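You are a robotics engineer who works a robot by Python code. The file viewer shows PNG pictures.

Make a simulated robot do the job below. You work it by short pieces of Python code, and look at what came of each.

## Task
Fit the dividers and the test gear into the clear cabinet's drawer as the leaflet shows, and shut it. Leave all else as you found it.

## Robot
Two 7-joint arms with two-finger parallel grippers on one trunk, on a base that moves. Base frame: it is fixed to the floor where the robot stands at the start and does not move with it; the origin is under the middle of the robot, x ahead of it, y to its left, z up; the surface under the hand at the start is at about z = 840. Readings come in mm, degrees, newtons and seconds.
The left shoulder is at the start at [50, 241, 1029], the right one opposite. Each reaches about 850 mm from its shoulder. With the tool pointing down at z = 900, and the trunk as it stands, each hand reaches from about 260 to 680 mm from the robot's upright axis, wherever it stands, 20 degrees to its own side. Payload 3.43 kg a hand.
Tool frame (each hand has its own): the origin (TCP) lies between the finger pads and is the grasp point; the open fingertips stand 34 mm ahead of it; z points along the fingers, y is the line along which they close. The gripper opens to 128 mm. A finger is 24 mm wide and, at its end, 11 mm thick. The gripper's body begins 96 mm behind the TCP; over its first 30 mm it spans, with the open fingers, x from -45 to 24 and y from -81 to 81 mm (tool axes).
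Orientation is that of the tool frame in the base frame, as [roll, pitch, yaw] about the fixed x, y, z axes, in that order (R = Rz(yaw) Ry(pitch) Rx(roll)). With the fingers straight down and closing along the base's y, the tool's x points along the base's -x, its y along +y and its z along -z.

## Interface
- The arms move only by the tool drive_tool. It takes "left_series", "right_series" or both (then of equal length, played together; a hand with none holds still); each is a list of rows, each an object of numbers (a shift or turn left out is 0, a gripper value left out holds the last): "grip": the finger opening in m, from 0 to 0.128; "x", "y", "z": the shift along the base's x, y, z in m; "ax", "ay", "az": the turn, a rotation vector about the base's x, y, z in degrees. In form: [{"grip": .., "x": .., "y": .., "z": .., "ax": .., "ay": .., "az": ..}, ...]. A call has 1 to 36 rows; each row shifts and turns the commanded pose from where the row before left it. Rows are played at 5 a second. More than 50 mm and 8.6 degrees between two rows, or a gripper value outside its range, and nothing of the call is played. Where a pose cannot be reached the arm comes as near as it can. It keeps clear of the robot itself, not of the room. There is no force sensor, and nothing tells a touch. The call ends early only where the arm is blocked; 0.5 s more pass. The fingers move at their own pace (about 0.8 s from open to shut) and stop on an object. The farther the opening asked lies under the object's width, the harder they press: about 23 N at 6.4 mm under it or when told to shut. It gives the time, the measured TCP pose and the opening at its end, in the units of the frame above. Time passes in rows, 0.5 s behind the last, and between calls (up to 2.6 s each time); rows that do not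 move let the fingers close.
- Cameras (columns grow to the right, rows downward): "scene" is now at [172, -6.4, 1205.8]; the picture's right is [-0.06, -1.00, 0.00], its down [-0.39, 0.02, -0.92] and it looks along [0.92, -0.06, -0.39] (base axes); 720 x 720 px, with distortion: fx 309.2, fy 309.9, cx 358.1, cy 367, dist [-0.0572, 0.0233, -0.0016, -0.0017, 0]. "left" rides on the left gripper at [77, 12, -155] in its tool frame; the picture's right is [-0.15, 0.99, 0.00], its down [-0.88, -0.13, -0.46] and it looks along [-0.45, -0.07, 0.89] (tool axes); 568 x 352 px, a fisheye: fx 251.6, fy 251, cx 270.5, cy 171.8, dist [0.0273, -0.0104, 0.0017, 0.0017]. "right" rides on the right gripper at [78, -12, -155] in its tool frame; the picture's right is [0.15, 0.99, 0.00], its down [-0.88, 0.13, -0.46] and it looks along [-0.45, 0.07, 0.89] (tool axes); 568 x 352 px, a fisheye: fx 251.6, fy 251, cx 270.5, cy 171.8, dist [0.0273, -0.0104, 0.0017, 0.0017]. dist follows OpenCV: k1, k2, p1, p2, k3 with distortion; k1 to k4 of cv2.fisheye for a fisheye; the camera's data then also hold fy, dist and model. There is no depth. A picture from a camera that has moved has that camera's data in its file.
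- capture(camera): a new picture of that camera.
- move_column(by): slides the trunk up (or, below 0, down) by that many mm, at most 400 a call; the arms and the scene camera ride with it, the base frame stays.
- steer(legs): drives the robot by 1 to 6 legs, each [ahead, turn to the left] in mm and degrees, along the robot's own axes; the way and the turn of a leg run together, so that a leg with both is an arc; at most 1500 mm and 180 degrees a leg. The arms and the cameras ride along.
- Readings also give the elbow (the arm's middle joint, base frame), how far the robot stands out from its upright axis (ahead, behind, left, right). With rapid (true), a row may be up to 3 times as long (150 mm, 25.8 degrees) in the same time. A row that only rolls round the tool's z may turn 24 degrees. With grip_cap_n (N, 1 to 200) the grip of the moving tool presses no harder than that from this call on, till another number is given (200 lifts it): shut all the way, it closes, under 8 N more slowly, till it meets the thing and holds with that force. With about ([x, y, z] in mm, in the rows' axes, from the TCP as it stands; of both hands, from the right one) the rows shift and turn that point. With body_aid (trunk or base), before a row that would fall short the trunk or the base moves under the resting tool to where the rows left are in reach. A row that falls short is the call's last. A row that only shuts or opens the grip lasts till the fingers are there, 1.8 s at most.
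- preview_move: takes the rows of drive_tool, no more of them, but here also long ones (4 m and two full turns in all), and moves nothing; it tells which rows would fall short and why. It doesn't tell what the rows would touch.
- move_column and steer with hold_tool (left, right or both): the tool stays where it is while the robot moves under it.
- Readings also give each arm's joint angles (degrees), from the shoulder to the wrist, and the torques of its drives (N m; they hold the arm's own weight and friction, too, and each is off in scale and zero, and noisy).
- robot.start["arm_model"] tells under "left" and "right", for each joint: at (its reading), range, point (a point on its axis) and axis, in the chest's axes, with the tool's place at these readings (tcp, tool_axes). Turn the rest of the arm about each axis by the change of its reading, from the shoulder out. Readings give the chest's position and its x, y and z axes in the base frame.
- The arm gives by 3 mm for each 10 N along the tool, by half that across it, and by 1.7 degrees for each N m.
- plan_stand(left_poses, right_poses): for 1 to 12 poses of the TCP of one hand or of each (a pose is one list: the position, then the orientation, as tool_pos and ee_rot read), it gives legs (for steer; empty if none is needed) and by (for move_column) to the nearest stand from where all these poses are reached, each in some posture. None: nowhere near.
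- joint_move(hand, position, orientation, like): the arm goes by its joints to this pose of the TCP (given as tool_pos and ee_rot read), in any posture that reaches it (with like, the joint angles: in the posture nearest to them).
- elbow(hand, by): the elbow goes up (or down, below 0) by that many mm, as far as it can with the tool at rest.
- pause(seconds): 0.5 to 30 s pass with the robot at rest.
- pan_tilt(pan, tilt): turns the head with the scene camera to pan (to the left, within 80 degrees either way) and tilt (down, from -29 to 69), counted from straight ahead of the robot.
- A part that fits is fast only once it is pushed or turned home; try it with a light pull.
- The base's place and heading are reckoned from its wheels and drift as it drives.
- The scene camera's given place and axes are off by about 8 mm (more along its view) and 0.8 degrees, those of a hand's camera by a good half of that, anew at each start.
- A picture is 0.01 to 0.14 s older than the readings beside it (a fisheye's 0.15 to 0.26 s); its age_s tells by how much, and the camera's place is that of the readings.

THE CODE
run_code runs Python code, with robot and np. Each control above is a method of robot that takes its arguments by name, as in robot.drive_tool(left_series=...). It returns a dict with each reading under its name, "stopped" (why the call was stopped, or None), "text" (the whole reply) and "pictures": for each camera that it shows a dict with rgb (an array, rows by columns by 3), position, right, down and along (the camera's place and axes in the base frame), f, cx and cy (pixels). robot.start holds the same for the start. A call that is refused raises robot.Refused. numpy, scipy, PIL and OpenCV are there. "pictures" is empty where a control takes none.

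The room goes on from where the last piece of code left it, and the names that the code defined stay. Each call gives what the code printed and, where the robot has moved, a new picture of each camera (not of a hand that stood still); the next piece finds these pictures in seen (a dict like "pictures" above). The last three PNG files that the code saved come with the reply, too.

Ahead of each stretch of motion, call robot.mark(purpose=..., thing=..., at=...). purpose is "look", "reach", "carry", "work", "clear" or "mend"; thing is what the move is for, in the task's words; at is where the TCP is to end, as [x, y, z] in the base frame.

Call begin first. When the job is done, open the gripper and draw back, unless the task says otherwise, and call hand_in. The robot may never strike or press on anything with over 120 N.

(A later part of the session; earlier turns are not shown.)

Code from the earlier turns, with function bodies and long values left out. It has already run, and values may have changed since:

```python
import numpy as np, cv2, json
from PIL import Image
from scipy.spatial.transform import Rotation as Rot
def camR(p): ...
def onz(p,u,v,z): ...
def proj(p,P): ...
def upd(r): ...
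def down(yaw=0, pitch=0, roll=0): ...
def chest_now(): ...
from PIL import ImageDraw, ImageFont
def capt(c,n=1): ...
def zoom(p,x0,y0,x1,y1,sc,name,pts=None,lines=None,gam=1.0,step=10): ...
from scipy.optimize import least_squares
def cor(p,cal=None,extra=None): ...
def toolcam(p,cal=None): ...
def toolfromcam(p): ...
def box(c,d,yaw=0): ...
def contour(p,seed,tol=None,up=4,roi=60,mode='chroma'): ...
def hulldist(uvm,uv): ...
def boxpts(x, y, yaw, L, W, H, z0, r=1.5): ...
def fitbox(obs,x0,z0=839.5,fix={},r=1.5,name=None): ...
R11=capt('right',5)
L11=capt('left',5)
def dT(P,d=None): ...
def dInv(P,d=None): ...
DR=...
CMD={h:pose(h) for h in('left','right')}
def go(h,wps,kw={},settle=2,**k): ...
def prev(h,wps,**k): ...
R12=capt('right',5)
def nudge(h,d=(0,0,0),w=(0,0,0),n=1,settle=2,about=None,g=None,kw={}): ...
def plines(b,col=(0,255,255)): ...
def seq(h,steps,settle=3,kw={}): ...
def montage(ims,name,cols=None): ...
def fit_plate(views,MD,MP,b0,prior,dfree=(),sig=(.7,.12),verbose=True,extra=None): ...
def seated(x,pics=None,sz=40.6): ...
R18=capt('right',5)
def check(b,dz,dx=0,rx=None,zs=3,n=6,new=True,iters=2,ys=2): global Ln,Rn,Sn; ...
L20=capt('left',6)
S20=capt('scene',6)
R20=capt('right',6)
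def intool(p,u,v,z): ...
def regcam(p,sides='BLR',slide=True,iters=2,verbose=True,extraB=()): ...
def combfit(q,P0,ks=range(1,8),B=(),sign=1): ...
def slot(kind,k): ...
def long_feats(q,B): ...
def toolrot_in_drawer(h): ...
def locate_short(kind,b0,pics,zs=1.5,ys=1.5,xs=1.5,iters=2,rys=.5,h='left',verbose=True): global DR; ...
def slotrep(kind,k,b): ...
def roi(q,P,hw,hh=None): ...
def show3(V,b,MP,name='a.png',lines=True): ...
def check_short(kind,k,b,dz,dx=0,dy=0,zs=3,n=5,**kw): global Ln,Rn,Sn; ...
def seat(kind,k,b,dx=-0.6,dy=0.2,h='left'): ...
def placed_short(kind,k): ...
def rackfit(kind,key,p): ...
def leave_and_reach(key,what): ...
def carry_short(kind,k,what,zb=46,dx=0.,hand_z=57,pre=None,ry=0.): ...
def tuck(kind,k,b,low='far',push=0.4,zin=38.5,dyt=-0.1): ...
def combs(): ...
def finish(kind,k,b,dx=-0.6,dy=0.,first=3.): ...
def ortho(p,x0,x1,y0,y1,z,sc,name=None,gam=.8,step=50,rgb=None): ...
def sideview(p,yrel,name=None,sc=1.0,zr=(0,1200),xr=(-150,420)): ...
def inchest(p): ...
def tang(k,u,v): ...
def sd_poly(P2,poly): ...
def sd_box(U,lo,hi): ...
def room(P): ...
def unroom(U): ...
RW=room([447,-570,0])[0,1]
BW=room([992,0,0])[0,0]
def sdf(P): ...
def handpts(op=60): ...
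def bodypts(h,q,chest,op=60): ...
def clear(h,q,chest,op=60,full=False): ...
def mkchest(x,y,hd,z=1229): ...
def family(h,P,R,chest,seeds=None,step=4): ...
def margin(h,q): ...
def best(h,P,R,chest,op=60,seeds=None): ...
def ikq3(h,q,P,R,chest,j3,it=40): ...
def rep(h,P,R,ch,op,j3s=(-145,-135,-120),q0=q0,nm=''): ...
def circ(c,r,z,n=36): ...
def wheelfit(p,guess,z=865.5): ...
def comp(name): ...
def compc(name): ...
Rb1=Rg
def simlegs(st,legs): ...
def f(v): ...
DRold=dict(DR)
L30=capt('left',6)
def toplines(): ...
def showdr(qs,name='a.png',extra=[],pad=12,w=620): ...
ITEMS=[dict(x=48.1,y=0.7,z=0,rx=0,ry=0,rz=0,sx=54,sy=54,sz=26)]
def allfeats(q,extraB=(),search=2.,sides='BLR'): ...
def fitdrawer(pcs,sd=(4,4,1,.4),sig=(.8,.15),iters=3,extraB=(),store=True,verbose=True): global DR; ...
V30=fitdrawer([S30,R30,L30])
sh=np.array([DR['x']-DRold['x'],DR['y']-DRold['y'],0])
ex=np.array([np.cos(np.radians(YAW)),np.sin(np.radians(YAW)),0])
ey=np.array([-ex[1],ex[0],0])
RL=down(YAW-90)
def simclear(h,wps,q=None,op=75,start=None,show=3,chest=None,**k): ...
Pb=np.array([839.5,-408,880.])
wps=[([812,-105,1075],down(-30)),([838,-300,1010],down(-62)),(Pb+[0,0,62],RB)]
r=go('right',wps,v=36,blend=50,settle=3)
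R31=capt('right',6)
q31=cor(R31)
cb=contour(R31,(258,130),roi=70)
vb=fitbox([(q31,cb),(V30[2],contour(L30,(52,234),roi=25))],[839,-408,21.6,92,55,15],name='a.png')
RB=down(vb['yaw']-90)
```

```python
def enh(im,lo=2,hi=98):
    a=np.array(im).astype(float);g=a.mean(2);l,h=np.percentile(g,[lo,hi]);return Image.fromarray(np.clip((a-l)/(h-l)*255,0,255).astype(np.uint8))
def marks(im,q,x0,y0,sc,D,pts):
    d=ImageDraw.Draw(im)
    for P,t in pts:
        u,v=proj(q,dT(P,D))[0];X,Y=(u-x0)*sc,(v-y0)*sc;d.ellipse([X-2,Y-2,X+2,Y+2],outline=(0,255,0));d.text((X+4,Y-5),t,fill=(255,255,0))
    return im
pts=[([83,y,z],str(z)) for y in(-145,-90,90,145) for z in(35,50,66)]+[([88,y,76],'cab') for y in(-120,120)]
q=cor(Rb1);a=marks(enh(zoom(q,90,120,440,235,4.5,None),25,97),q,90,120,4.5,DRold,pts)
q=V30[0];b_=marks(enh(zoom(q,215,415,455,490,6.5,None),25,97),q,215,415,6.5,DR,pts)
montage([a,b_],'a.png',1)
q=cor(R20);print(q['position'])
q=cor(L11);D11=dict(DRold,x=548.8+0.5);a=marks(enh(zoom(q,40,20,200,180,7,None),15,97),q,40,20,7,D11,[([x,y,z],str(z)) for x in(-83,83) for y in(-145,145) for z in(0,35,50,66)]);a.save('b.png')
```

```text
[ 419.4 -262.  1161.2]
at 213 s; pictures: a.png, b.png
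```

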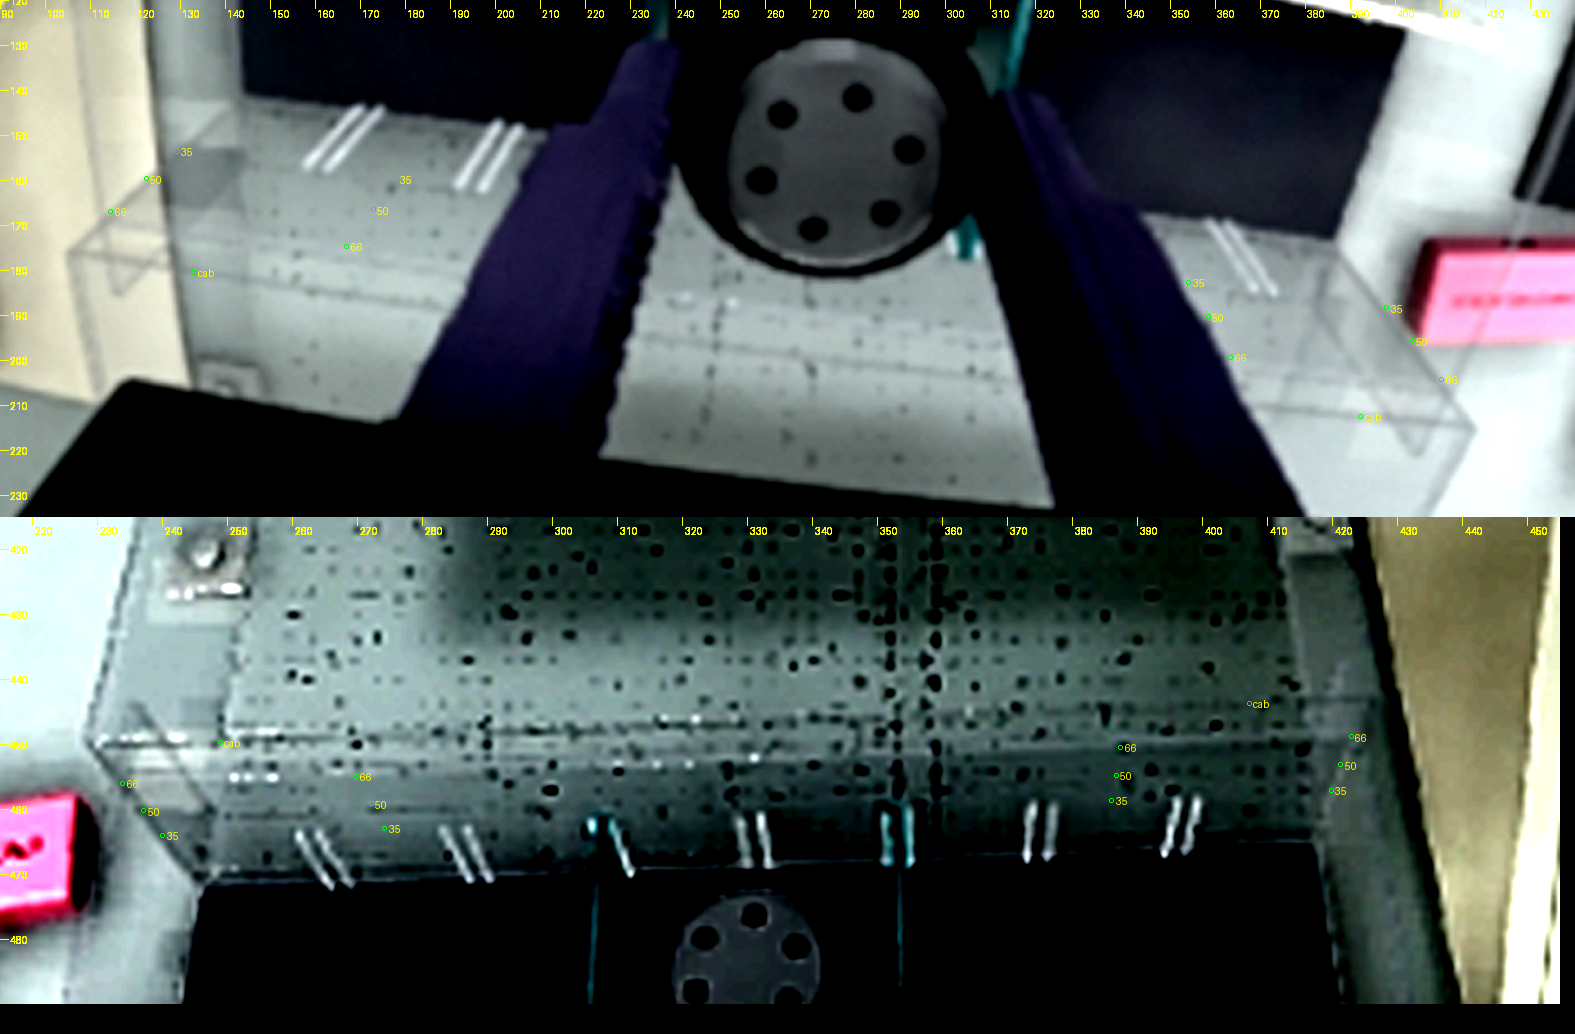

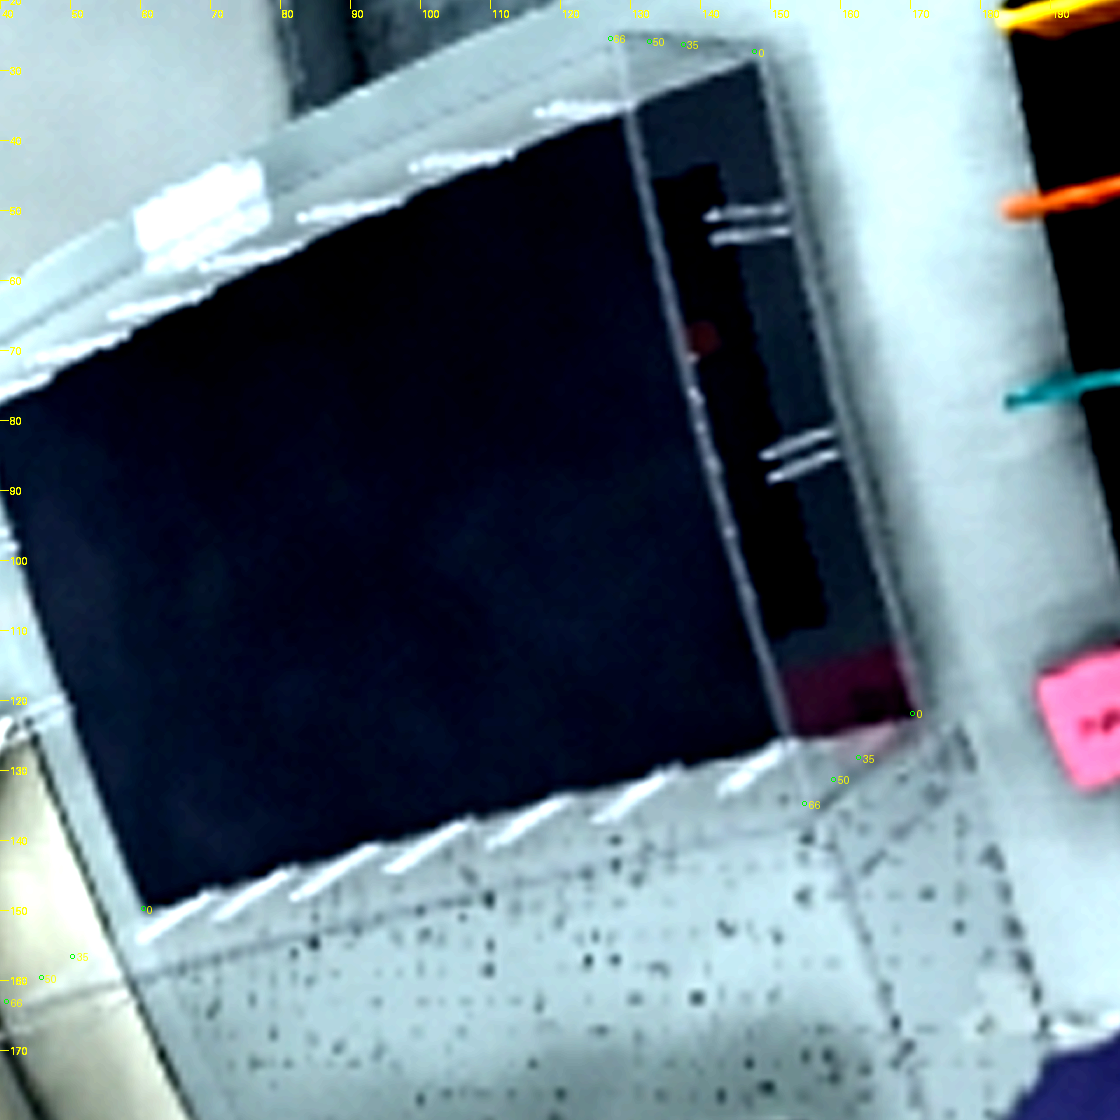

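```python
RB=down(21.8-90);Pb=np.array([839.5,-414.5,876.])
robot.mark(purpose='reach',thing='brown drive',at=Pb.tolist())
r=go('right',[(Pb+[0,0,35],RB),(Pb,RB,72)],v=24,blend=12,settle=3);print(r['right_joint angles'],r['chest position'],r['stopped'])
R32=capt('right',6);q32=cor(R32)
print({k[0][0]+':'+k[1]:(int(v[0]),str(v[1])) for k,v in clear('right',np.array(r['right_joint angles']),chest_now(),76,True).items() if v[0]<80})
vb=fitbox([(q31,cb),(q32,contour(R32,(258,150),roi=90))],[840,-413,21.6,98,58,15],name='a.png')
def intool(p,v):
    tp,tR=toolfromcam(p);c=tR.T@(np.array([v['x'],v['y'],v['z0']])-tp);a=tR.T@Rot.from_euler('z',v['yaw'],degrees=True).apply([0,1,0]);print('bottom centre in tool',c,'long axis',np.round(a,3));return c
intool(R32,vb)
```

```text
right cmd [ 839.5 -414.5  876. ] read-cmd [0.3 1.3 2. ] [0.0, -0.0, 0.5] open 72.3 elbow [569.7, -459.8, 1233.4] t 214.6
[95.2, 56.6, -122.5, 67.8, -75.7, 65.3, -98.2] [277.5, -2.1, 1228.0] None
{'a:rwall': (42, 'elbow'), 'a:bwall': (69, 'wrist'), 'h:bwall': (32, 'body'), 'a:leaflet': (20, 'fore'), 'h:leaflet': (49, 'body')}
{'x': 840.2, 'y': -413.4, 'yaw': 21.8, 'L': 98.2, 'W': 58.5, 'H': 15.9, 'z0': 839.5} med res 0.16
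bottom centre in tool [-0.6  1.6 38.6] long axis [1. 0. 0.]
at 215 s; pictures: scene, right, a.png
```

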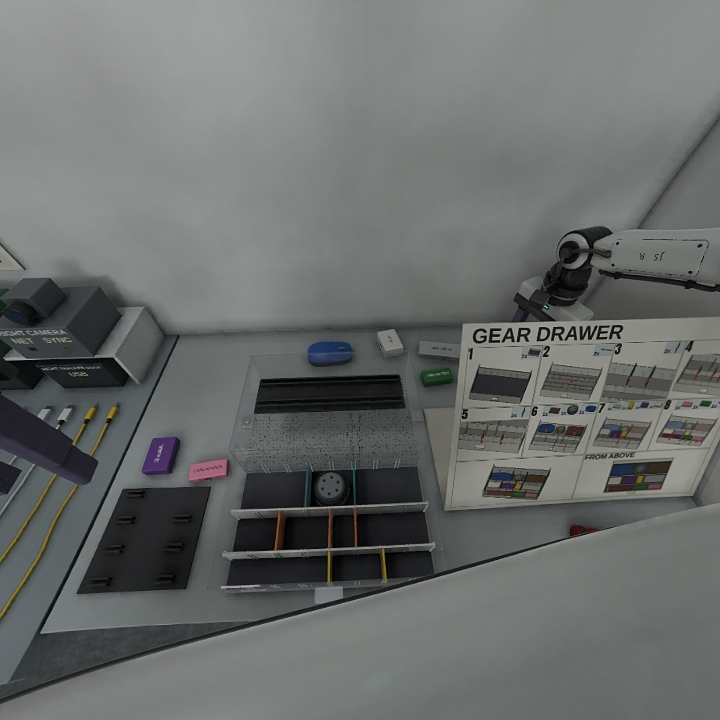

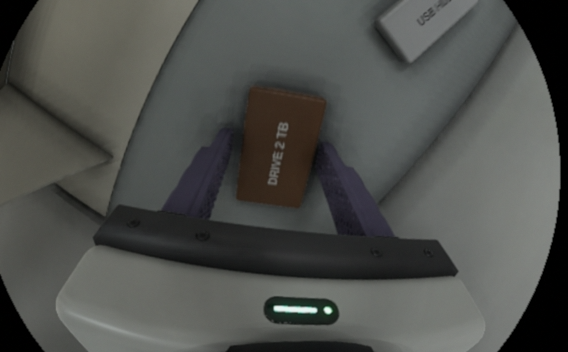

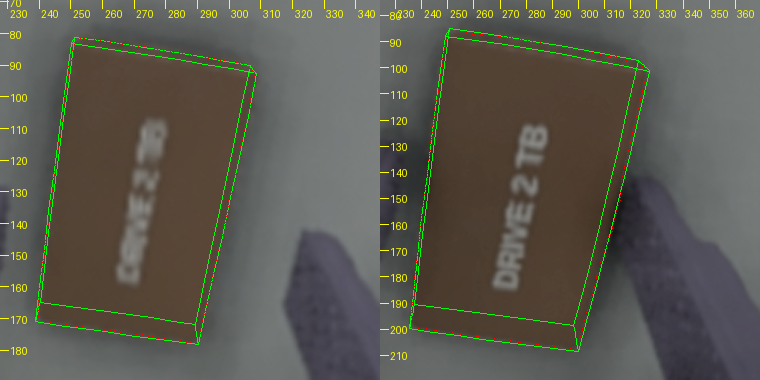

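```python
ty=RB.apply([0,1,0])
r=nudge('right',1.2*ty+[0,0,-1.5],g=0,settle=0)
R33=capt('right',5)
def placepose(h,name,inhand,R,xc=None,yc=None,zb=0):
    """TCP for which the item's bottom centre (inhand, tool frame) is at drawer (xc,yc,zb)"""
    cc=compc(name);P=dT([cc[0] if xc is None else xc,cc[1] if yc is None else yc,zb])[0];return P-R.apply(inhand)
def held(p,dims,guess,seed=None,cont=None,roi=90,fixz=True,name='b.png',r=1.5):
    """pose of a held box in the tool frame from the hand camera: (x,y,z of the bottom centre, turn about z, tilt about y); dims along tool x,y,z"""
    q=toolcam(p);c=contour(p,seed,roi=roi) if cont is None else cont
    P0=boxpts(0,0,0,dims[1],dims[0],dims[2],-dims[2],r=r)
    def pts(x): return Rot.from_euler('zy',x[3:5],degrees=True).apply(P0)+x[:3]
    g=np.r_[guess,0,0]
    f=lambda x:np.r_[hulldist(proj(q,pts(x)),c)*np.sqrt(30/len(c)),(x-g)/[3,2,.6 if fixz else 3,2,3]*.3]
    x=least_squares(f,g,loss='cauchy',f_scale=0.4).x;print('in hand',np.round(x,1),'res %.2f'%np.median(np.abs(hulldist(proj(q,pts(x)),c))))
    return x
xin=held(R33,(98.2,58.5,16),[-0.6,0,37.2],(262,150))
RP=Rot.from_rotvec(ey*-20.5,degrees=True)*RL
Pp=placepose('right','brown',xin[:3],RP,xc=47.5,zb=52.3);print(Pp)
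p=CMD['right'][0]
wps=[(p+[0,0,60],RB),([838,-290,1000],down(-75)),([815,-95,1025],down(-90)),(Pp*[1,1,0]+[0,0,1010],RP),(Pp+[0,0,22],RP)]
simclear('right',wps,op=60,show=4,v=34,blend=[20,60,50,30]);prev('right',wps,v=34,blend=[20,60,50,30])
```

```text
right cmd [ 840.6 -414.1  874.5] read-cmd [0.1 0.4 0.7] [-0.07, 0.19, 0.3] open 58.5 elbow [571.4, -460.1, 1234.1] t 215.9
in hand [ 0.7 -0.1 36.6  0.4 -0.1] res 0.14
[574.2 -68.4 936.3]
   0 [ 841 -414  891] [  97   57 -122   69  -76   67  -98] el [ 566 -464 1240] err 0.0
   4 [ 839 -333  977] [ 108   54 -121   80  -77   76  -79] el [ 571 -453 1279] err 0.0
   8 [ 828 -206 1011] [ 111   42 -118   86  -73   78  -53] el [ 607 -401 1305] err 0.0
   12 [ 790  -96 1023] [ 113   30 -117   93  -72   75  -27] el [ 629 -345 1328] err 0.0
   16 [ 660  -78 1015] [ 123   31 -119  129  -88   67   12] el [ 608 -350 1368] err 0.0
   20 [574 -68 970] [  70   24  -84  143 -121  115   30] el [ 639 -313 1128] err 7.3
   21 [574 -68 958] [  67   25  -85  143 -125  115   29] el [ 633 -317 1115] err 5.9
22 rows, err 8.6 {'a:rwall': (35, 'elbow', 1), 'a:bwall': (68, 'wrist', 0), 'h:bwall': (31, 'body', 0), 'a:leaflet': (-14, 'elbow', 21), 'h:leaflet': (28, 'body', 12), 'h:cab': (13, 'finger', 21)}
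22 right hand would fall short: row 20 (row 20: joint 4 at its end (1 is at the shoulder); short by 13.0 mm and 1.0 degrees; the last pose is in reach with the trunk moved by -150.0 mm; with body_aid the robot looks for a place from which the rows are in reach)
at 216 s; pictures: scene, right
```

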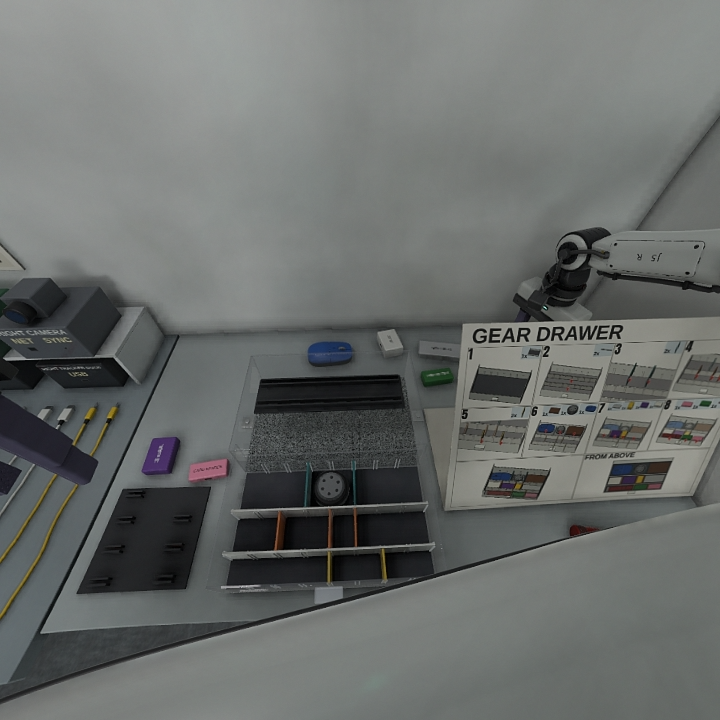

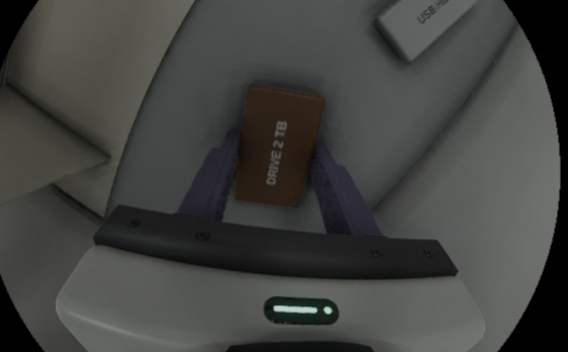

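```python
ch=chest_now()
for th,zb in((15,54.8),(13,56),(11,57.3)):
    RP=Rot.from_rotvec(ey*-th,degrees=True)*RL
    Pp=placepose('right','brown',xin[:3],RP,xc=47.5,zb=zb);print(th,Pp)
    rep('right',Pp,RP,ch,60,j3s=(-135,-120,-105,-90),q0=np.array([115,30,-119,135,-88,67,12.]))
    wps=[(p+[0,0,60],RB),([838,-290,1000],down(-75)),([815,-85,1025],down(-90)),(Pp*[1,1,0]+[8,0,1005],RP),(Pp+[0,0,22],RP),(Pp,RP)]
    simclear('right',wps,op=60,show=5,v=34,blend=[20,60,50,30,1]);prev('right',wps,v=34,blend=[20,60,50,30,1])
```

```text
15 [577.6 -68.6 939.9]
    -135 err 0 [ 128    5 -135  141 -107   47   52] el [ 607 -220 1409] {'h:leaflet': (58, 'body'), 'h:cab': (1, 'finger')}
    -120 err 0 [ 108   21 -120  141 -110   72   42] el [ 649 -295 1309] {'h:leaflet': (58, 'body'), 'h:cab': (1, 'finger')}
    -105 err 0 [  89   28 -105  141 -115   89   35] el [ 652 -329 1220] {'a:leaflet': (54, 'elbow'), 'h:leaflet': (58, 'body'), 'h:cab': (1, 'finger')}
    -90 err 0 [  72   30  -90  141 -121  104   28] el [ 634 -341 1140] {'a:leaflet': (-3, 'elbow'), 'h:leaflet': (58, 'body'), 'h:cab': (1, 'finger')}
   0 [ 841 -414  892] [  97   57 -122   69  -76   67  -98] el [ 566 -464 1240] err 0.0
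   5 [ 837 -300  991] [ 109   51 -120   82  -76   77  -73] el [ 580 -442 1287] err 0.0
   10 [ 820 -133 1019] [ 111   33 -117   85  -71   77  -41] el [ 628 -356 1315] err 0.0
   15 [ 694  -76 1014] [ 119   31 -119  119  -81   68   -1] el [ 614 -352 1354] err 0.0
   20 [578 -69 952] [ 117   17 -124  141 -106   65   44] el [ 636 -280 1352] err 0.0
   21 [578 -69 940] [ 115   17 -125  141 -109   65   45] el [ 641 -275 1343] err 0.0
22 rows, err 0.0 {'a:rwall': (35, 'elbow', 1), 'a:bwall': (68, 'wrist', 0), 'h:bwall': (31, 'body', 0), 'a:leaflet': (30, 'fore', 0), 'h:leaflet': (34, 'body', 11), 'h:cab': (1, 'finger', 21)}
22 every row is in reach
13 [578.8 -68.7 941.4]
    -135 err 0 [ 128    7 -135  140 -103   46   47] el [ 608 -231 1409] {'h:leaflet': (55, 'body'), 'h:cab': (1, 'finger')}
    -120 err 0 [ 109   22 -120  140 -107   70   39] el [ 647 -302 1313] {'h:leaflet': (55, 'body'), 'h:cab': (1, 'finger')}
    -105 err 0 [  91   29 -105  140 -112   87   33] el [ 650 -334 1227] {'h:leaflet': (55, 'body'), 'h:cab': (1, 'finger')}
    -90 err 0 [  73   31  -90  140 -117  101   27] el [ 635 -345 1149] {'a:leaflet': (1, 'elbow'), 'h:leaflet': (55, 'body'), 'h:cab': (1, 'finger')}
   0 [ 841 -414  892] [  97   57 -122   69  -76   67  -98] el [ 566 -464 1240] err 0.0
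   5 [ 837 -300  991] [ 109   51 -120   82  -76   77  -73] el [ 579 -443 1287] err 0.0
   10 [ 821 -135 1019] [ 111   33 -117   85  -71   77  -41] el [ 628 -357 1315] err 0.0
   15 [ 696  -76 1015] [ 119   31 -118  117  -80   68   -2] el [ 615 -353 1352] err 0.0
   20 [579 -69 953] [ 117   19 -123  140 -103   64   40] el [ 635 -289 1352] err 0.0
   21 [579 -69 941] [ 115   18 -125  140 -106   63   41] el [ 640 -284 1343] err 0.0
22 rows, err 0.0 {'a:rwall': (35, 'elbow', 1), 'a:bwall': (68, 'wrist', 0), 'h:bwall': (31, 'body', 0), 'a:leaflet': (30, 'fore', 0), 'h:leaflet': (34, 'body', 11), 'h:cab': (1, 'finger', 21)}
22 every row is in reach
11 [580.  -68.8 942.9]
    -135 err 0 [ 128    9 -135  139 -100   45   42] el [ 609 -241 1408] {'h:leaflet': (53, 'body'), 'h:cab': (1, 'finger')}
    -120 err 0 [ 109   23 -120  139 -104   68   36] el [ 644 -308 1316] {'h:leaflet': (53, 'body'), 'h:cab': (1, 'finger')}
    -105 err 0 [  92   30 -105  139 -109   85   31] el [ 648 -339 1232] {'h:leaflet': (53, 'body'), 'h:cab': (1, 'finger')}
    -90 err 0 [  75   32  -90  139 -114   99   25] el [ 636 -349 1157] {'a:leaflet': (6, 'elbow'), 'h:leaflet': (53, 'body'), 'h:cab': (1, 'finger')}
   0 [ 841 -414  891] [  97   57 -122   69  -76   67  -98] el [ 566 -464 1240] err 0.0
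   5 [ 837 -301  991] [ 109   52 -120   82  -76   77  -73] el [ 579 -443 1287] err 0.0
   10 [ 821 -136 1019] [ 111   33 -117   85  -71   77  -41] el [ 627 -358 1315] err 0.0
   15 [ 698  -77 1015] [ 118   32 -118  116  -79   69   -4] el [ 616 -353 1350] err 0.0
   20 [580 -69 955] [ 117   21 -123  139 -100   63   36] el [ 634 -298 1351] err 0.0
   21 [580 -69 943] [ 115   20 -125  139 -103   62   38] el [ 638 -293 1343] err 0.0
22 rows, err 0.0 {'a:rwall': (35, 'elbow', 1), 'a:bwall': (68, 'wrist', 0), 'h:bwall': (31, 'body', 0), 'a:leaflet': (30, 'fore', 0), 'h:leaflet': (34, 'body', 11), 'h:cab': (1, 'finger', 21)}
22 every row is in reach
at 216 s; pictures: scene
```

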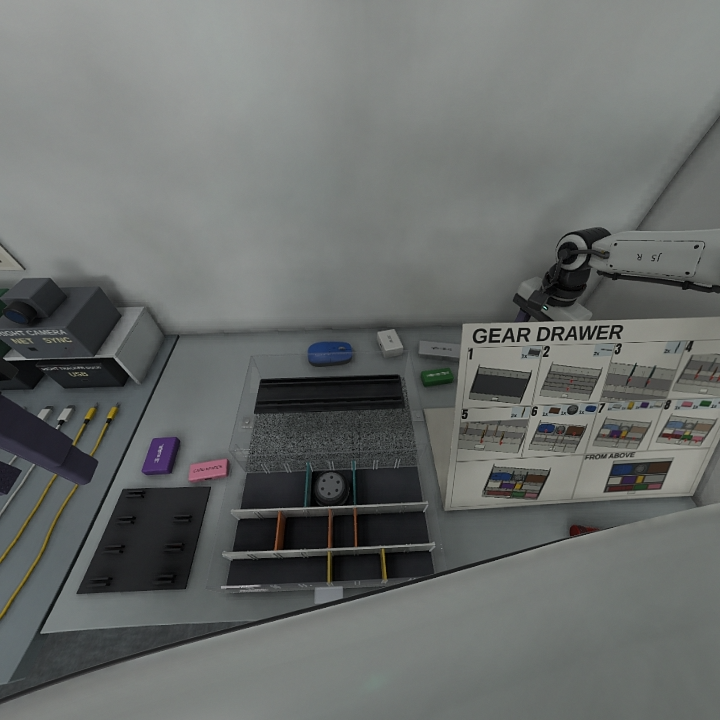

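```python
RP=Rot.from_rotvec(ey*-13,degrees=True)*RL
Pp=placepose('right','brown',xin[:3],RP,xc=47.5,zb=56.5)
robot.mark(purpose='carry',thing='brown drive, to the back right compartment',at=Pp.tolist())
wps=[(p+[0,0,60],RB),([838,-290,1000],down(-75)),([815,-85,1028],down(-90)),(Pp*[1,1,0]+[4,0,1012],RP),(Pp+[-2,0,21],RP)]
r=go('right',wps,v=34,blend=[20,60,50,28],settle=3);print(r['right_joint angles'],r['chest position'],r['stopped'])
R34=capt('right',6);S34=capt('scene',5);L34=capt('left',5)
xin2=held(R34,(98.2,58.5,16),xin[:3],(262,150))
def itembox(q,p,x,dims):
    """held box's corners in the world, by the refined camera q"""
    qt=toolcam(p);Rc=camR(q)@camR(qt).T;t=np.array(q['position'])-Rc@qt['position']
    C=np.array([[a*dims[0]/2,b*dims[1]/2,c] for c in(0,-dims[2]) for a,b in((1,1),(1,-1),(-1,-1),(-1,1))])
    return (Rot.from_euler('zy',x[3:5],degrees=True).apply(C)+x[:3])@Rc.T+t,t,Rc
def obox(C,m=2):
    c=C.mean(0);R=np.array([C[0]-C[3],C[0]-C[1],C[0]-C[4]]);h=np.linalg.norm(R,axis=1);return (c,(R/h[:,None]).T,-h/2-m,h/2+m)
def boxl(C): return [C[[0,1,2,3,0]],C[[4,5,6,7,4]]]+[C[[i,i+4]] for i in range(4)]
def report(name,pcs,x,dims,sd=(1.5,.3,.2,.05)):
    C,_,_=itembox(cor(pcs[0]),pcs[0],x,dims)
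    V=fitdrawer(pcs,sd=sd,sig=(1.,.15),extraB=[obox(C)]);C,t,Rc=itembox(V[0],pcs[0],x,dims);D=dInv(C);cp=comp(name)
    a=dInv(t+Rc[:,0])[0]-dInv(t)[0];o=pcs[0]['open']/2
    print('bottom centre',D[:4].mean(0),'compartment centre',cp.mean(1),'tool x yaw in drawer %.1f'%np.degrees(np.arctan2(a[1],a[0])))
    print('gaps to walls: bottom x %.1f %.1f y %.1f %.1f | all x %.1f %.1f y %.1f %.1f | bottom z %.1f..%.1f'%(D[:4,0].min()-cp[0,0],cp[0,1]-D[:4,0].max(),D[:4,1].min()-cp[1,0],cp[1,1]-D[:4,1].max(),D[:,0].min()-cp[0,0],cp[0,1]-D[:,0].max(),D[:,1].min()-cp[1,0],cp[1,1]-D[:,1].max(),D[:4,2].min(),D[:4,2].max()))
    for s in(-1,1): print(' fingertip',s,np.round(dInv(np.array([[a_,s*b_,34] for b_ in(o,o+11) for a_ in(-12,12)])@Rc.T+t),1).tolist())
    showdr(V,extra=[(l,(255,255,0)) for l in boxl(C)],pad=25);return V,D
V,D=report('brown',[R34,S34,L34],xin2,(98.2,58.5,16))
```

```text
right cmd [576.8 -68.7 962.9] read-cmd [-1.3 -0.3 -0.2] [0.3, 0.08, 0.23] open 58.5 elbow [630.6, -290.2, 1365.6] t 221.0
[119.2, 19.2, -123.5, 141.4, -101.3, 62.3, 39.9] [277.7, -1.7, 1229.7] None
in hand [ 1.1 -0.2 36.5  0.3 -0.1] res 0.40
drawer [543.98, 25.41, 849.71, -3.23] shift [-0.71, -0.06, 0.04, 0.0]
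   right 55 0.47 [-0.26, 0.74, -0.36, 0.05, 0.08, -0.02]
   scene 67 0.45 [0.12, -0.25, -0.17, 0.13, 0.07, 0.07]
   left 90 0.31 [0.49, 0.12, -0.39, 0.03, -0.11, -0.03]
bottom centre [ 44.4 -89.6  76.2] compartment centre [ 48.  -91.4] tool x yaw in drawer 90.2
gaps to walls: bottom x 2.9 10.0 y 6.2 2.6 | all x -0.7 10.0 y 6.1 2.6 | bottom z 69.4..83.1
 fingertip -1 [[15.6, -102.8, 72.1], [15.5, -78.8, 72.3], [4.9, -102.8, 69.7], [4.8, -78.8, 69.8]]
 fingertip 1 [[72.6, -102.6, 85.2], [72.5, -78.6, 85.4], [83.4, -102.6, 87.6], [83.3, -78.6, 87.8]]
at 221 s; pictures: scene, right, a.png
```

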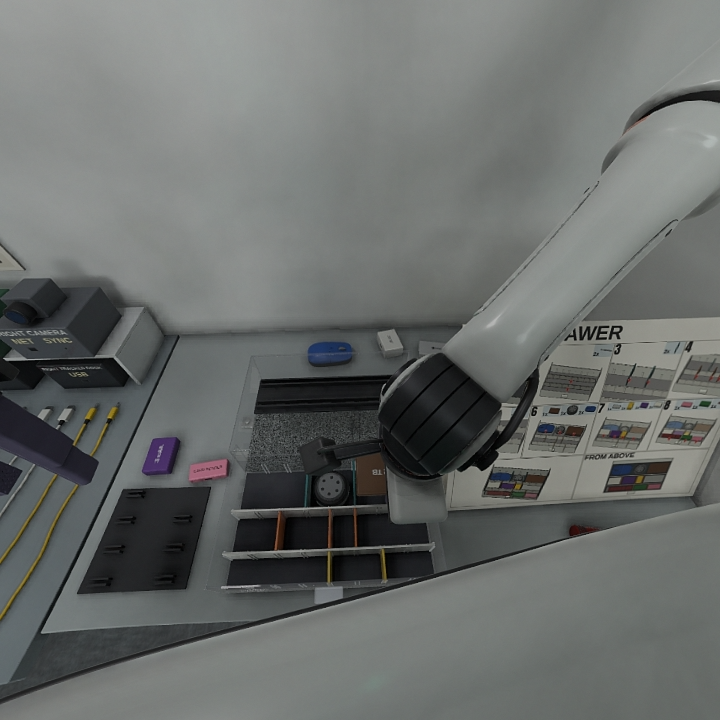

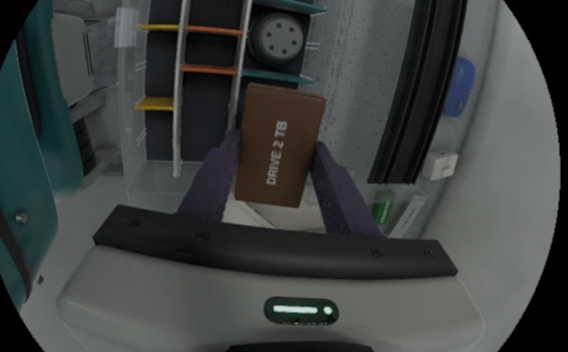

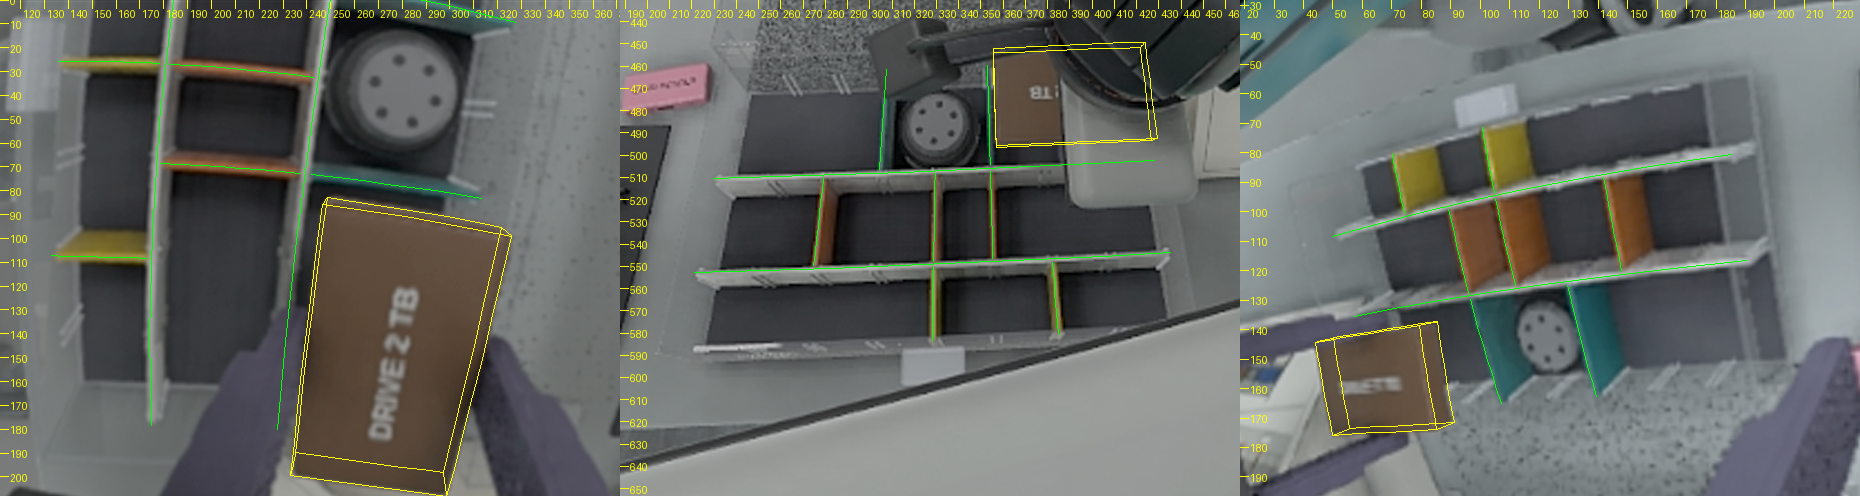

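```python
r=seq('right',[([1.4,-1.2,-8],[0,0,0],None,1),([1.3,-0.5,-7.5],[0,0,0],None,1),([0,0,-3.8],[0,0,0],None,1)],settle=3)
R35=capt('right',6);S35=capt('scene',5);L35=capt('left',5)
V,D=report('brown',[R35,S35,L35],xin2,(98.2,58.5,16))
```

```text
right cmd [579.4 -70.5 943.6] read-cmd [0.7 0.8 0.6] [-0.19, 0.11, 0.23] open 58.5 elbow [639.5, -282.1, 1349.6] t 222.3
drawer [544.23, 25.41, 849.75, -3.22] shift [0.25, 0.01, 0.04, 0.01]
   right 55 0.40 [-0.88, -0.05, -0.71, -0.12, 0.09, -0.06]
   scene 67 0.46 [0.26, -0.21, -0.21, 0.13, 0.05, 0.07]
   left 87 0.32 [0.5, 0.16, -0.21, 0.03, -0.13, -0.04]
bottom centre [ 48.2 -90.6  57.9] compartment centre [ 48.  -91.4] tool x yaw in drawer 90.2
gaps to walls: bottom x 6.6 6.1 y 5.3 3.6 | all x 3.1 6.1 y 5.3 3.6 | bottom z 51.2..64.6
 fingertip -1 [[19.4, -103.8, 54.0], [19.3, -79.8, 53.9], [8.7, -103.8, 51.5], [8.6, -79.8, 51.5]]
 fingertip 1 [[76.5, -103.6, 66.9], [76.4, -79.6, 66.8], [87.2, -103.5, 69.4], [87.1, -79.5, 69.3]]
at 222 s; pictures: scene, right, a.png
```

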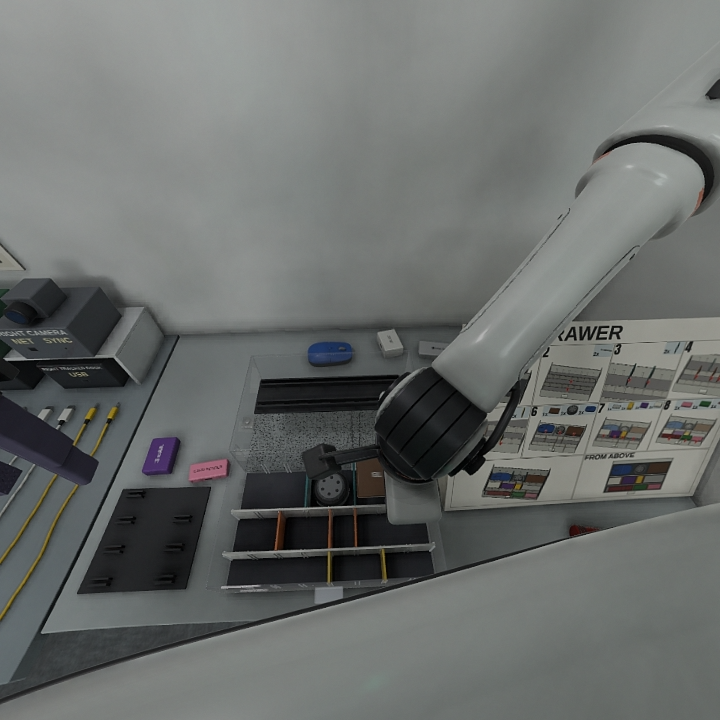

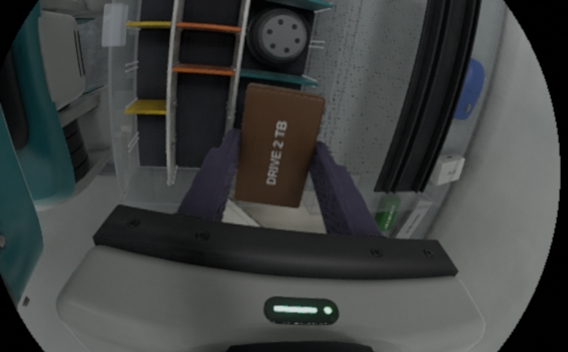

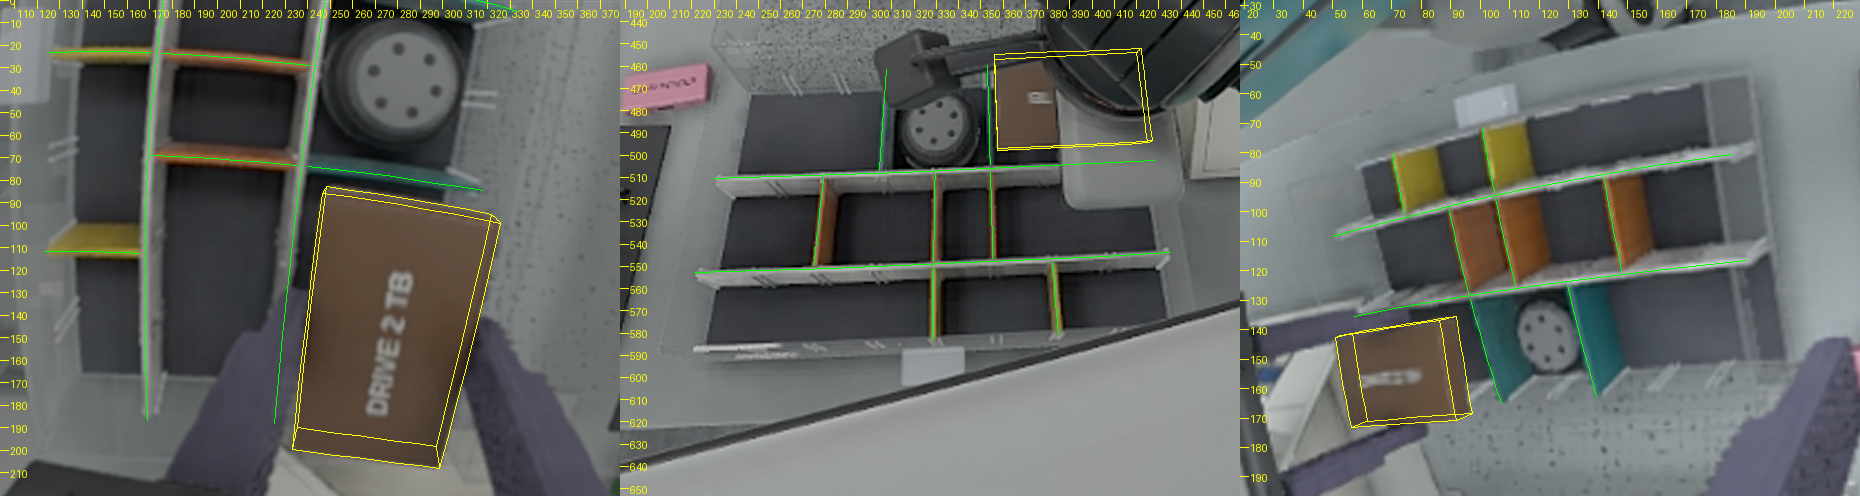

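```python
r=nudge('right',-1.1*ex-0.6*ey+[0,0,-1.2],g=63.5,settle=2)
R36=capt('right',6);S36=capt('scene',5);L36=capt('left',5)
def lying(name,pcs,dims,seeds,yaw0=0,c0=None):
    """fit of a box lying on the drawer's floor; dims = (L along y, W along x, H)"""
    cc=compc(name) if c0 is None else c0;b=dict(x=cc[0],y=cc[1],z=0,rx=0,ry=0,rz=0,sx=dims[1],sy=dims[0],sz=dims[2])
    return b
b=lying('brown',None,(98.2,58.5,16),None)
showdr([cor(p) for p in(R36,S36,L36)],extra=[(l,(255,255,0)) for l in plines(b)] if False else [(l,(255,255,0)) for l in box(dT([b['x'],b['y'],8])[0],[58.5,98.2,16],DR['yaw'])],pad=25)
```

```text
right cmd [578.3 -71.1 942.4] read-cmd [ 1.3 -1.  -0.8] [-0.19, 0.11, 0.23] open 63.6 elbow [638.5, -281.5, 1350.7] t 223.6
at 224 s; pictures: scene, right, a.png
```

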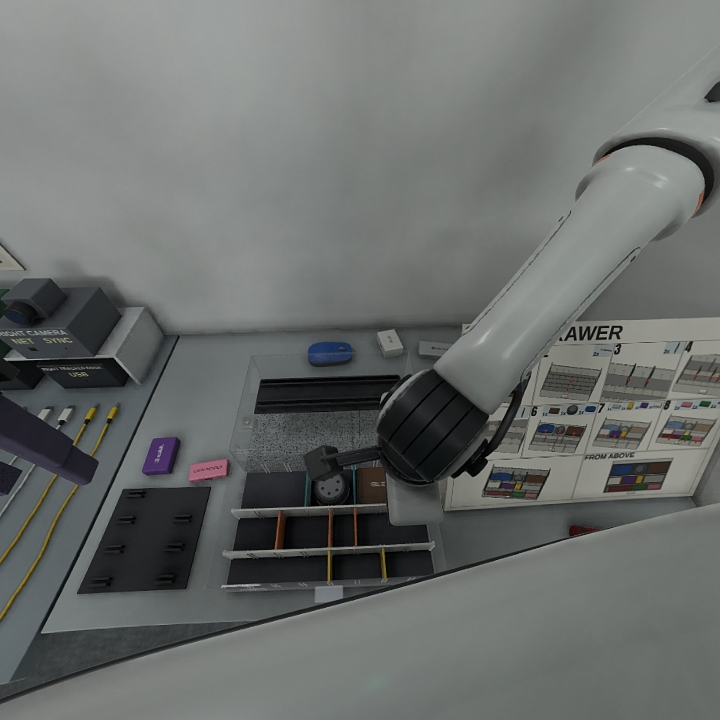

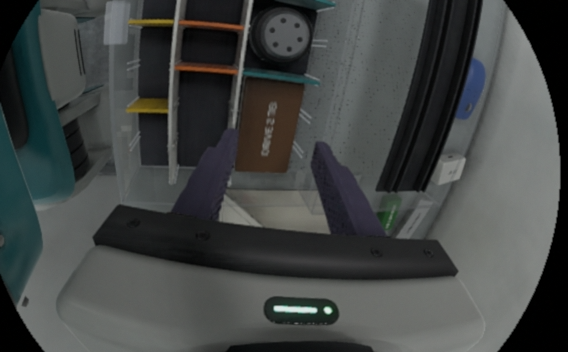

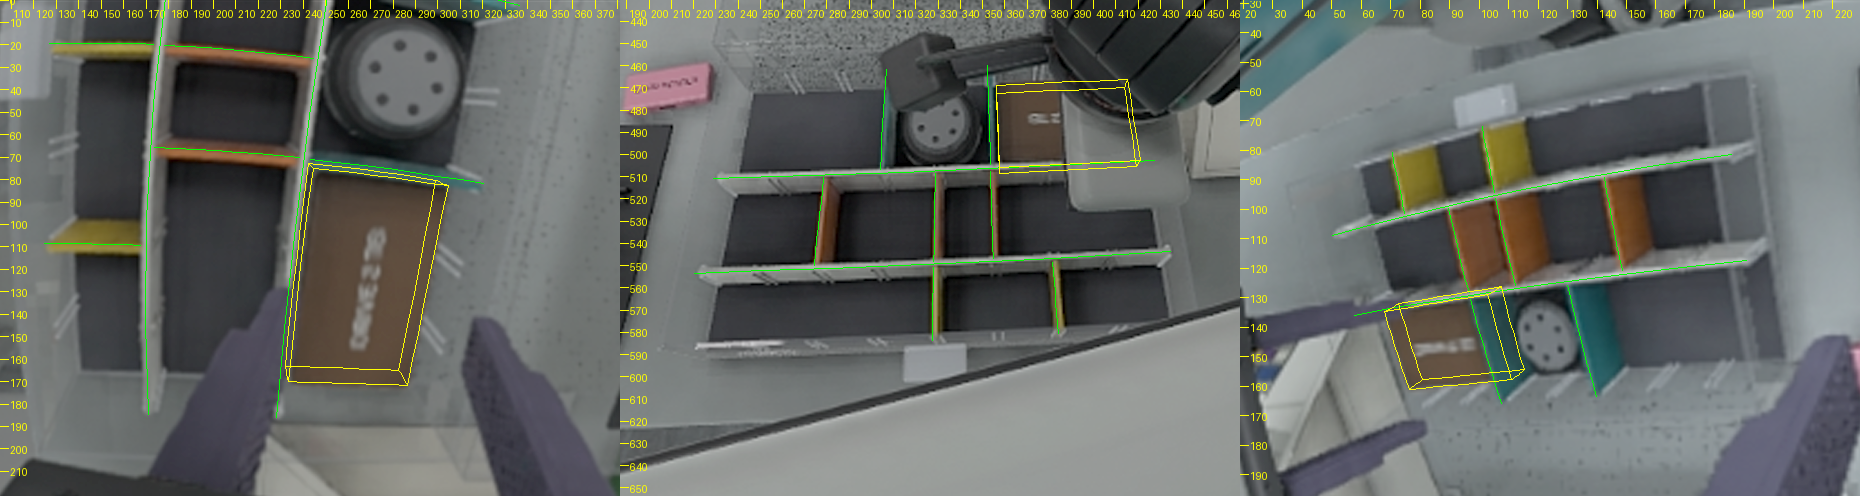

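```python
ITEMS.append(b)
def oldq(p):
    q=cor(p);q['position']=np.array(q['position'])+sh;return q
mc=np.array([897,12,855.]);ims=[]
QM=[oldq(R18),oldq(R11),oldq(R12),cor(S36),V30[1],cor(R34),oldq(S20),oldq(L20)]
for q in QM:
    u,v=proj(q,mc)[0];d=np.linalg.norm(mc-q['position']);s=q['f']*72/d
    ims.append(zoom(q,u-s,v-s,u+s,v+s,220/s,None,gam=.7).resize((440,440)))
montage(ims,'a.png',4)
```

```text
at 224 s; pictures: a.png
```

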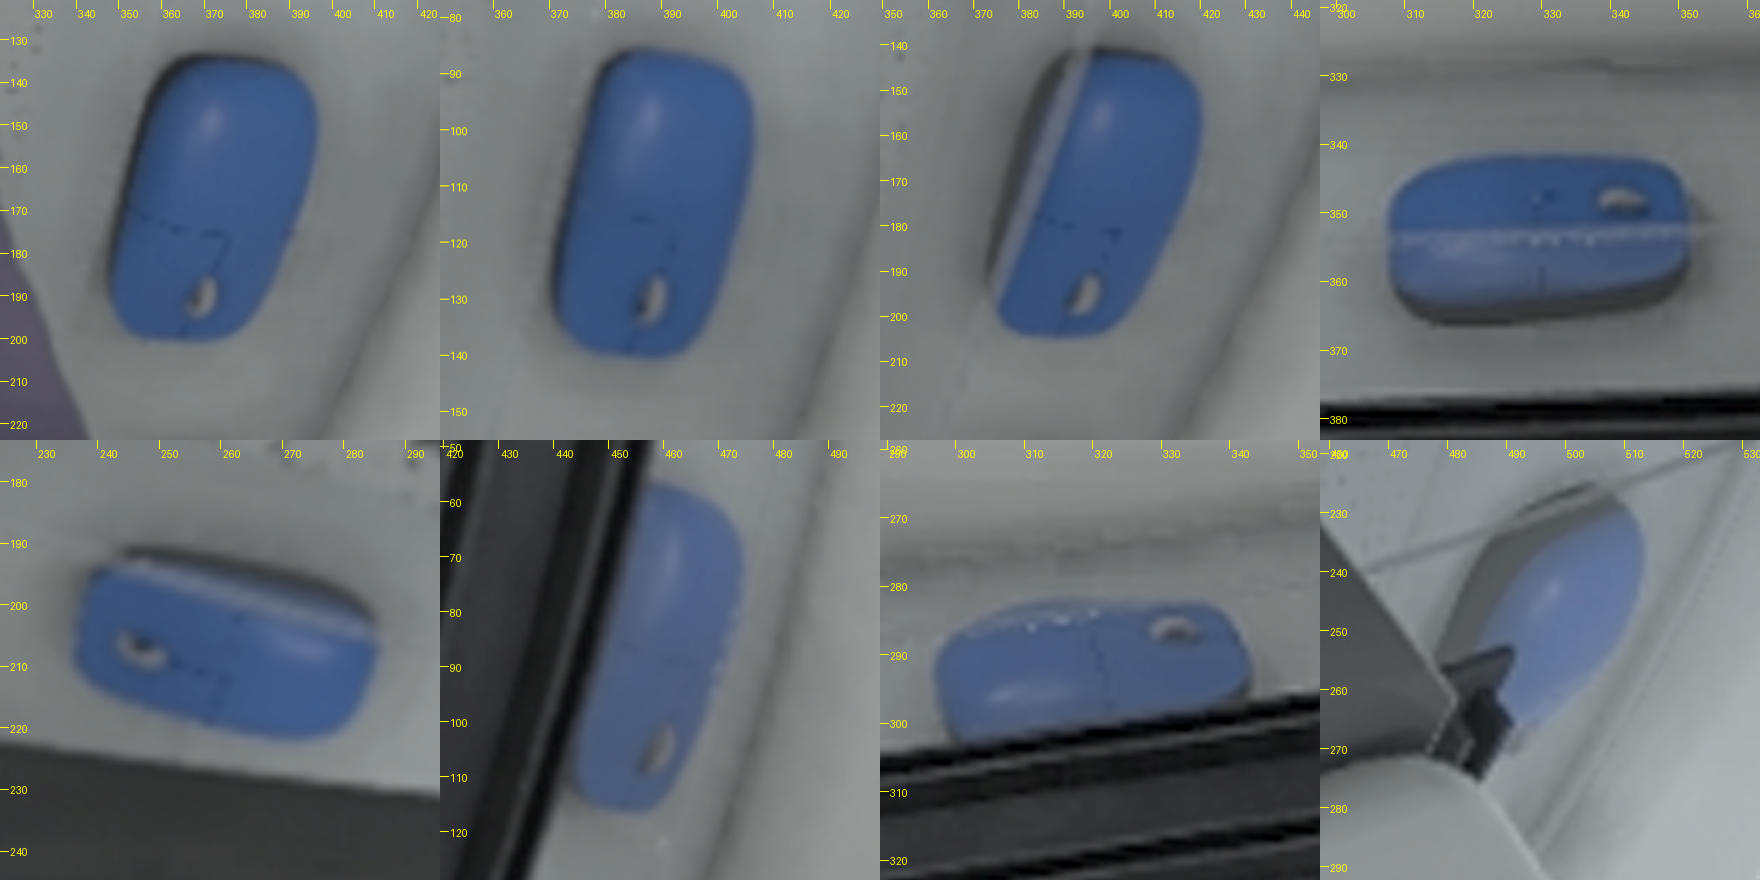

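```python
def contour2(q,c3,rad=70,up=4,thr=0.62,fn=None):
    u,v=proj(q,c3)[0];s=int(q['f']*rad/np.linalg.norm(c3-q['position']));u,v=int(u),int(v);H,W=q['rgb'].shape[:2]
    x0,y0,x1,y1=max(0,u-s),max(0,v-s),min(W,u+s),min(H,v+s)
    a=cv2.resize(q['rgb'][y0:y1,x0:x1].astype(np.float32),None,fx=up,fy=up,interpolation=cv2.INTER_CUBIC)
    m=fn(a).astype(np.uint8);m=cv2.morphologyEx(m,cv2.MORPH_OPEN,np.ones((5,5),np.uint8));m=cv2.morphologyEx(m,cv2.MORPH_CLOSE,np.ones((13,13),np.uint8))
    n,lab=cv2.connectedComponents(m);k=lab[(v-y0)*up,(u-x0)*up]
    if k==0:k=np.argmax(np.bincount(lab.ravel())[1:])+1
    c=max(cv2.findContours((lab==k).astype(np.uint8),cv2.RETR_EXTERNAL,cv2.CHAIN_APPROX_NONE)[0],key=len)[:,0].astype(float)
    return (c[::4]+0.5)/up-0.5+[x0,y0]
def mousemask(a):
    bg=np.percentile(a[...,0],75);return (a[...,0]<0.62*bg)|(a[...,2]-a[...,0]>25)
def mousepts(L,W,hb,H,n,m=2.5):
    a=np.linspace(0,2*np.pi,48,endpoint=False);sx=np.sign(np.cos(a))*np.abs(np.cos(a))**(2/n);sy=np.sign(np.sin(a))*np.abs(np.sin(a))**(2/n);P=[]
    P.append(np.c_[sx*W/2,sy*L/2,0*a])
    for t in np.linspace(0,np.pi/2*.97,8): r=np.cos(t)**(2/m);P.append(np.c_[sx*W/2*r,sy*L/2*r,0*a+hb+(H-hb)*np.sin(t)**(2/m)])
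    return np.concatenate(P)
def fitmouse(obs,x0,name='a.png',z0=839.5):
    def P(x): return Rot.from_euler('z',x[2],degrees=True).apply(mousepts(*x[3:8]))+[x[0],x[1],z0]
    f=lambda x:np.concatenate([hulldist(proj(q,P(x)),c) for q,c in obs]+[[(x[5]-12)/2]])
    s=least_squares(f,x0,loss='cauchy',f_scale=.6);x=s.x;print(np.round(x,1),'res %.2f'%np.median(np.abs(s.fun)))
    ims=[]
    for q,c in obs:
        lo=c.min(0)-8;hi=c.max(0)+8;sc=400/max(hi-lo);Pp_=P(x)
        im=zoom(q,lo[0],lo[1],lo[0]+400/sc,lo[1]+400/sc,sc,None,gam=.7);d=ImageDraw.Draw(im)
        for a in c:d.point(tuple((a-lo)*sc),fill=(255,0,0))
        for a in proj(q,Pp_):d.point(tuple((a-lo)*sc),fill=(0,255,0))
        ims.append(im.resize((400,400)))
    montage(ims,name,4);return x
OM=[(q,contour2(q,mc,fn=mousemask,rad=62)) for q in(QM[0],QM[1],QM[3],QM[4])]
xm=fitmouse(OM,[895,12,-3,96,58,12,30,3.5])
```

```text
[896.4  13.6  -0.3  99.2  59.6  12.   24.4   3.4] res 0.27
at 224 s; pictures: a.png
```

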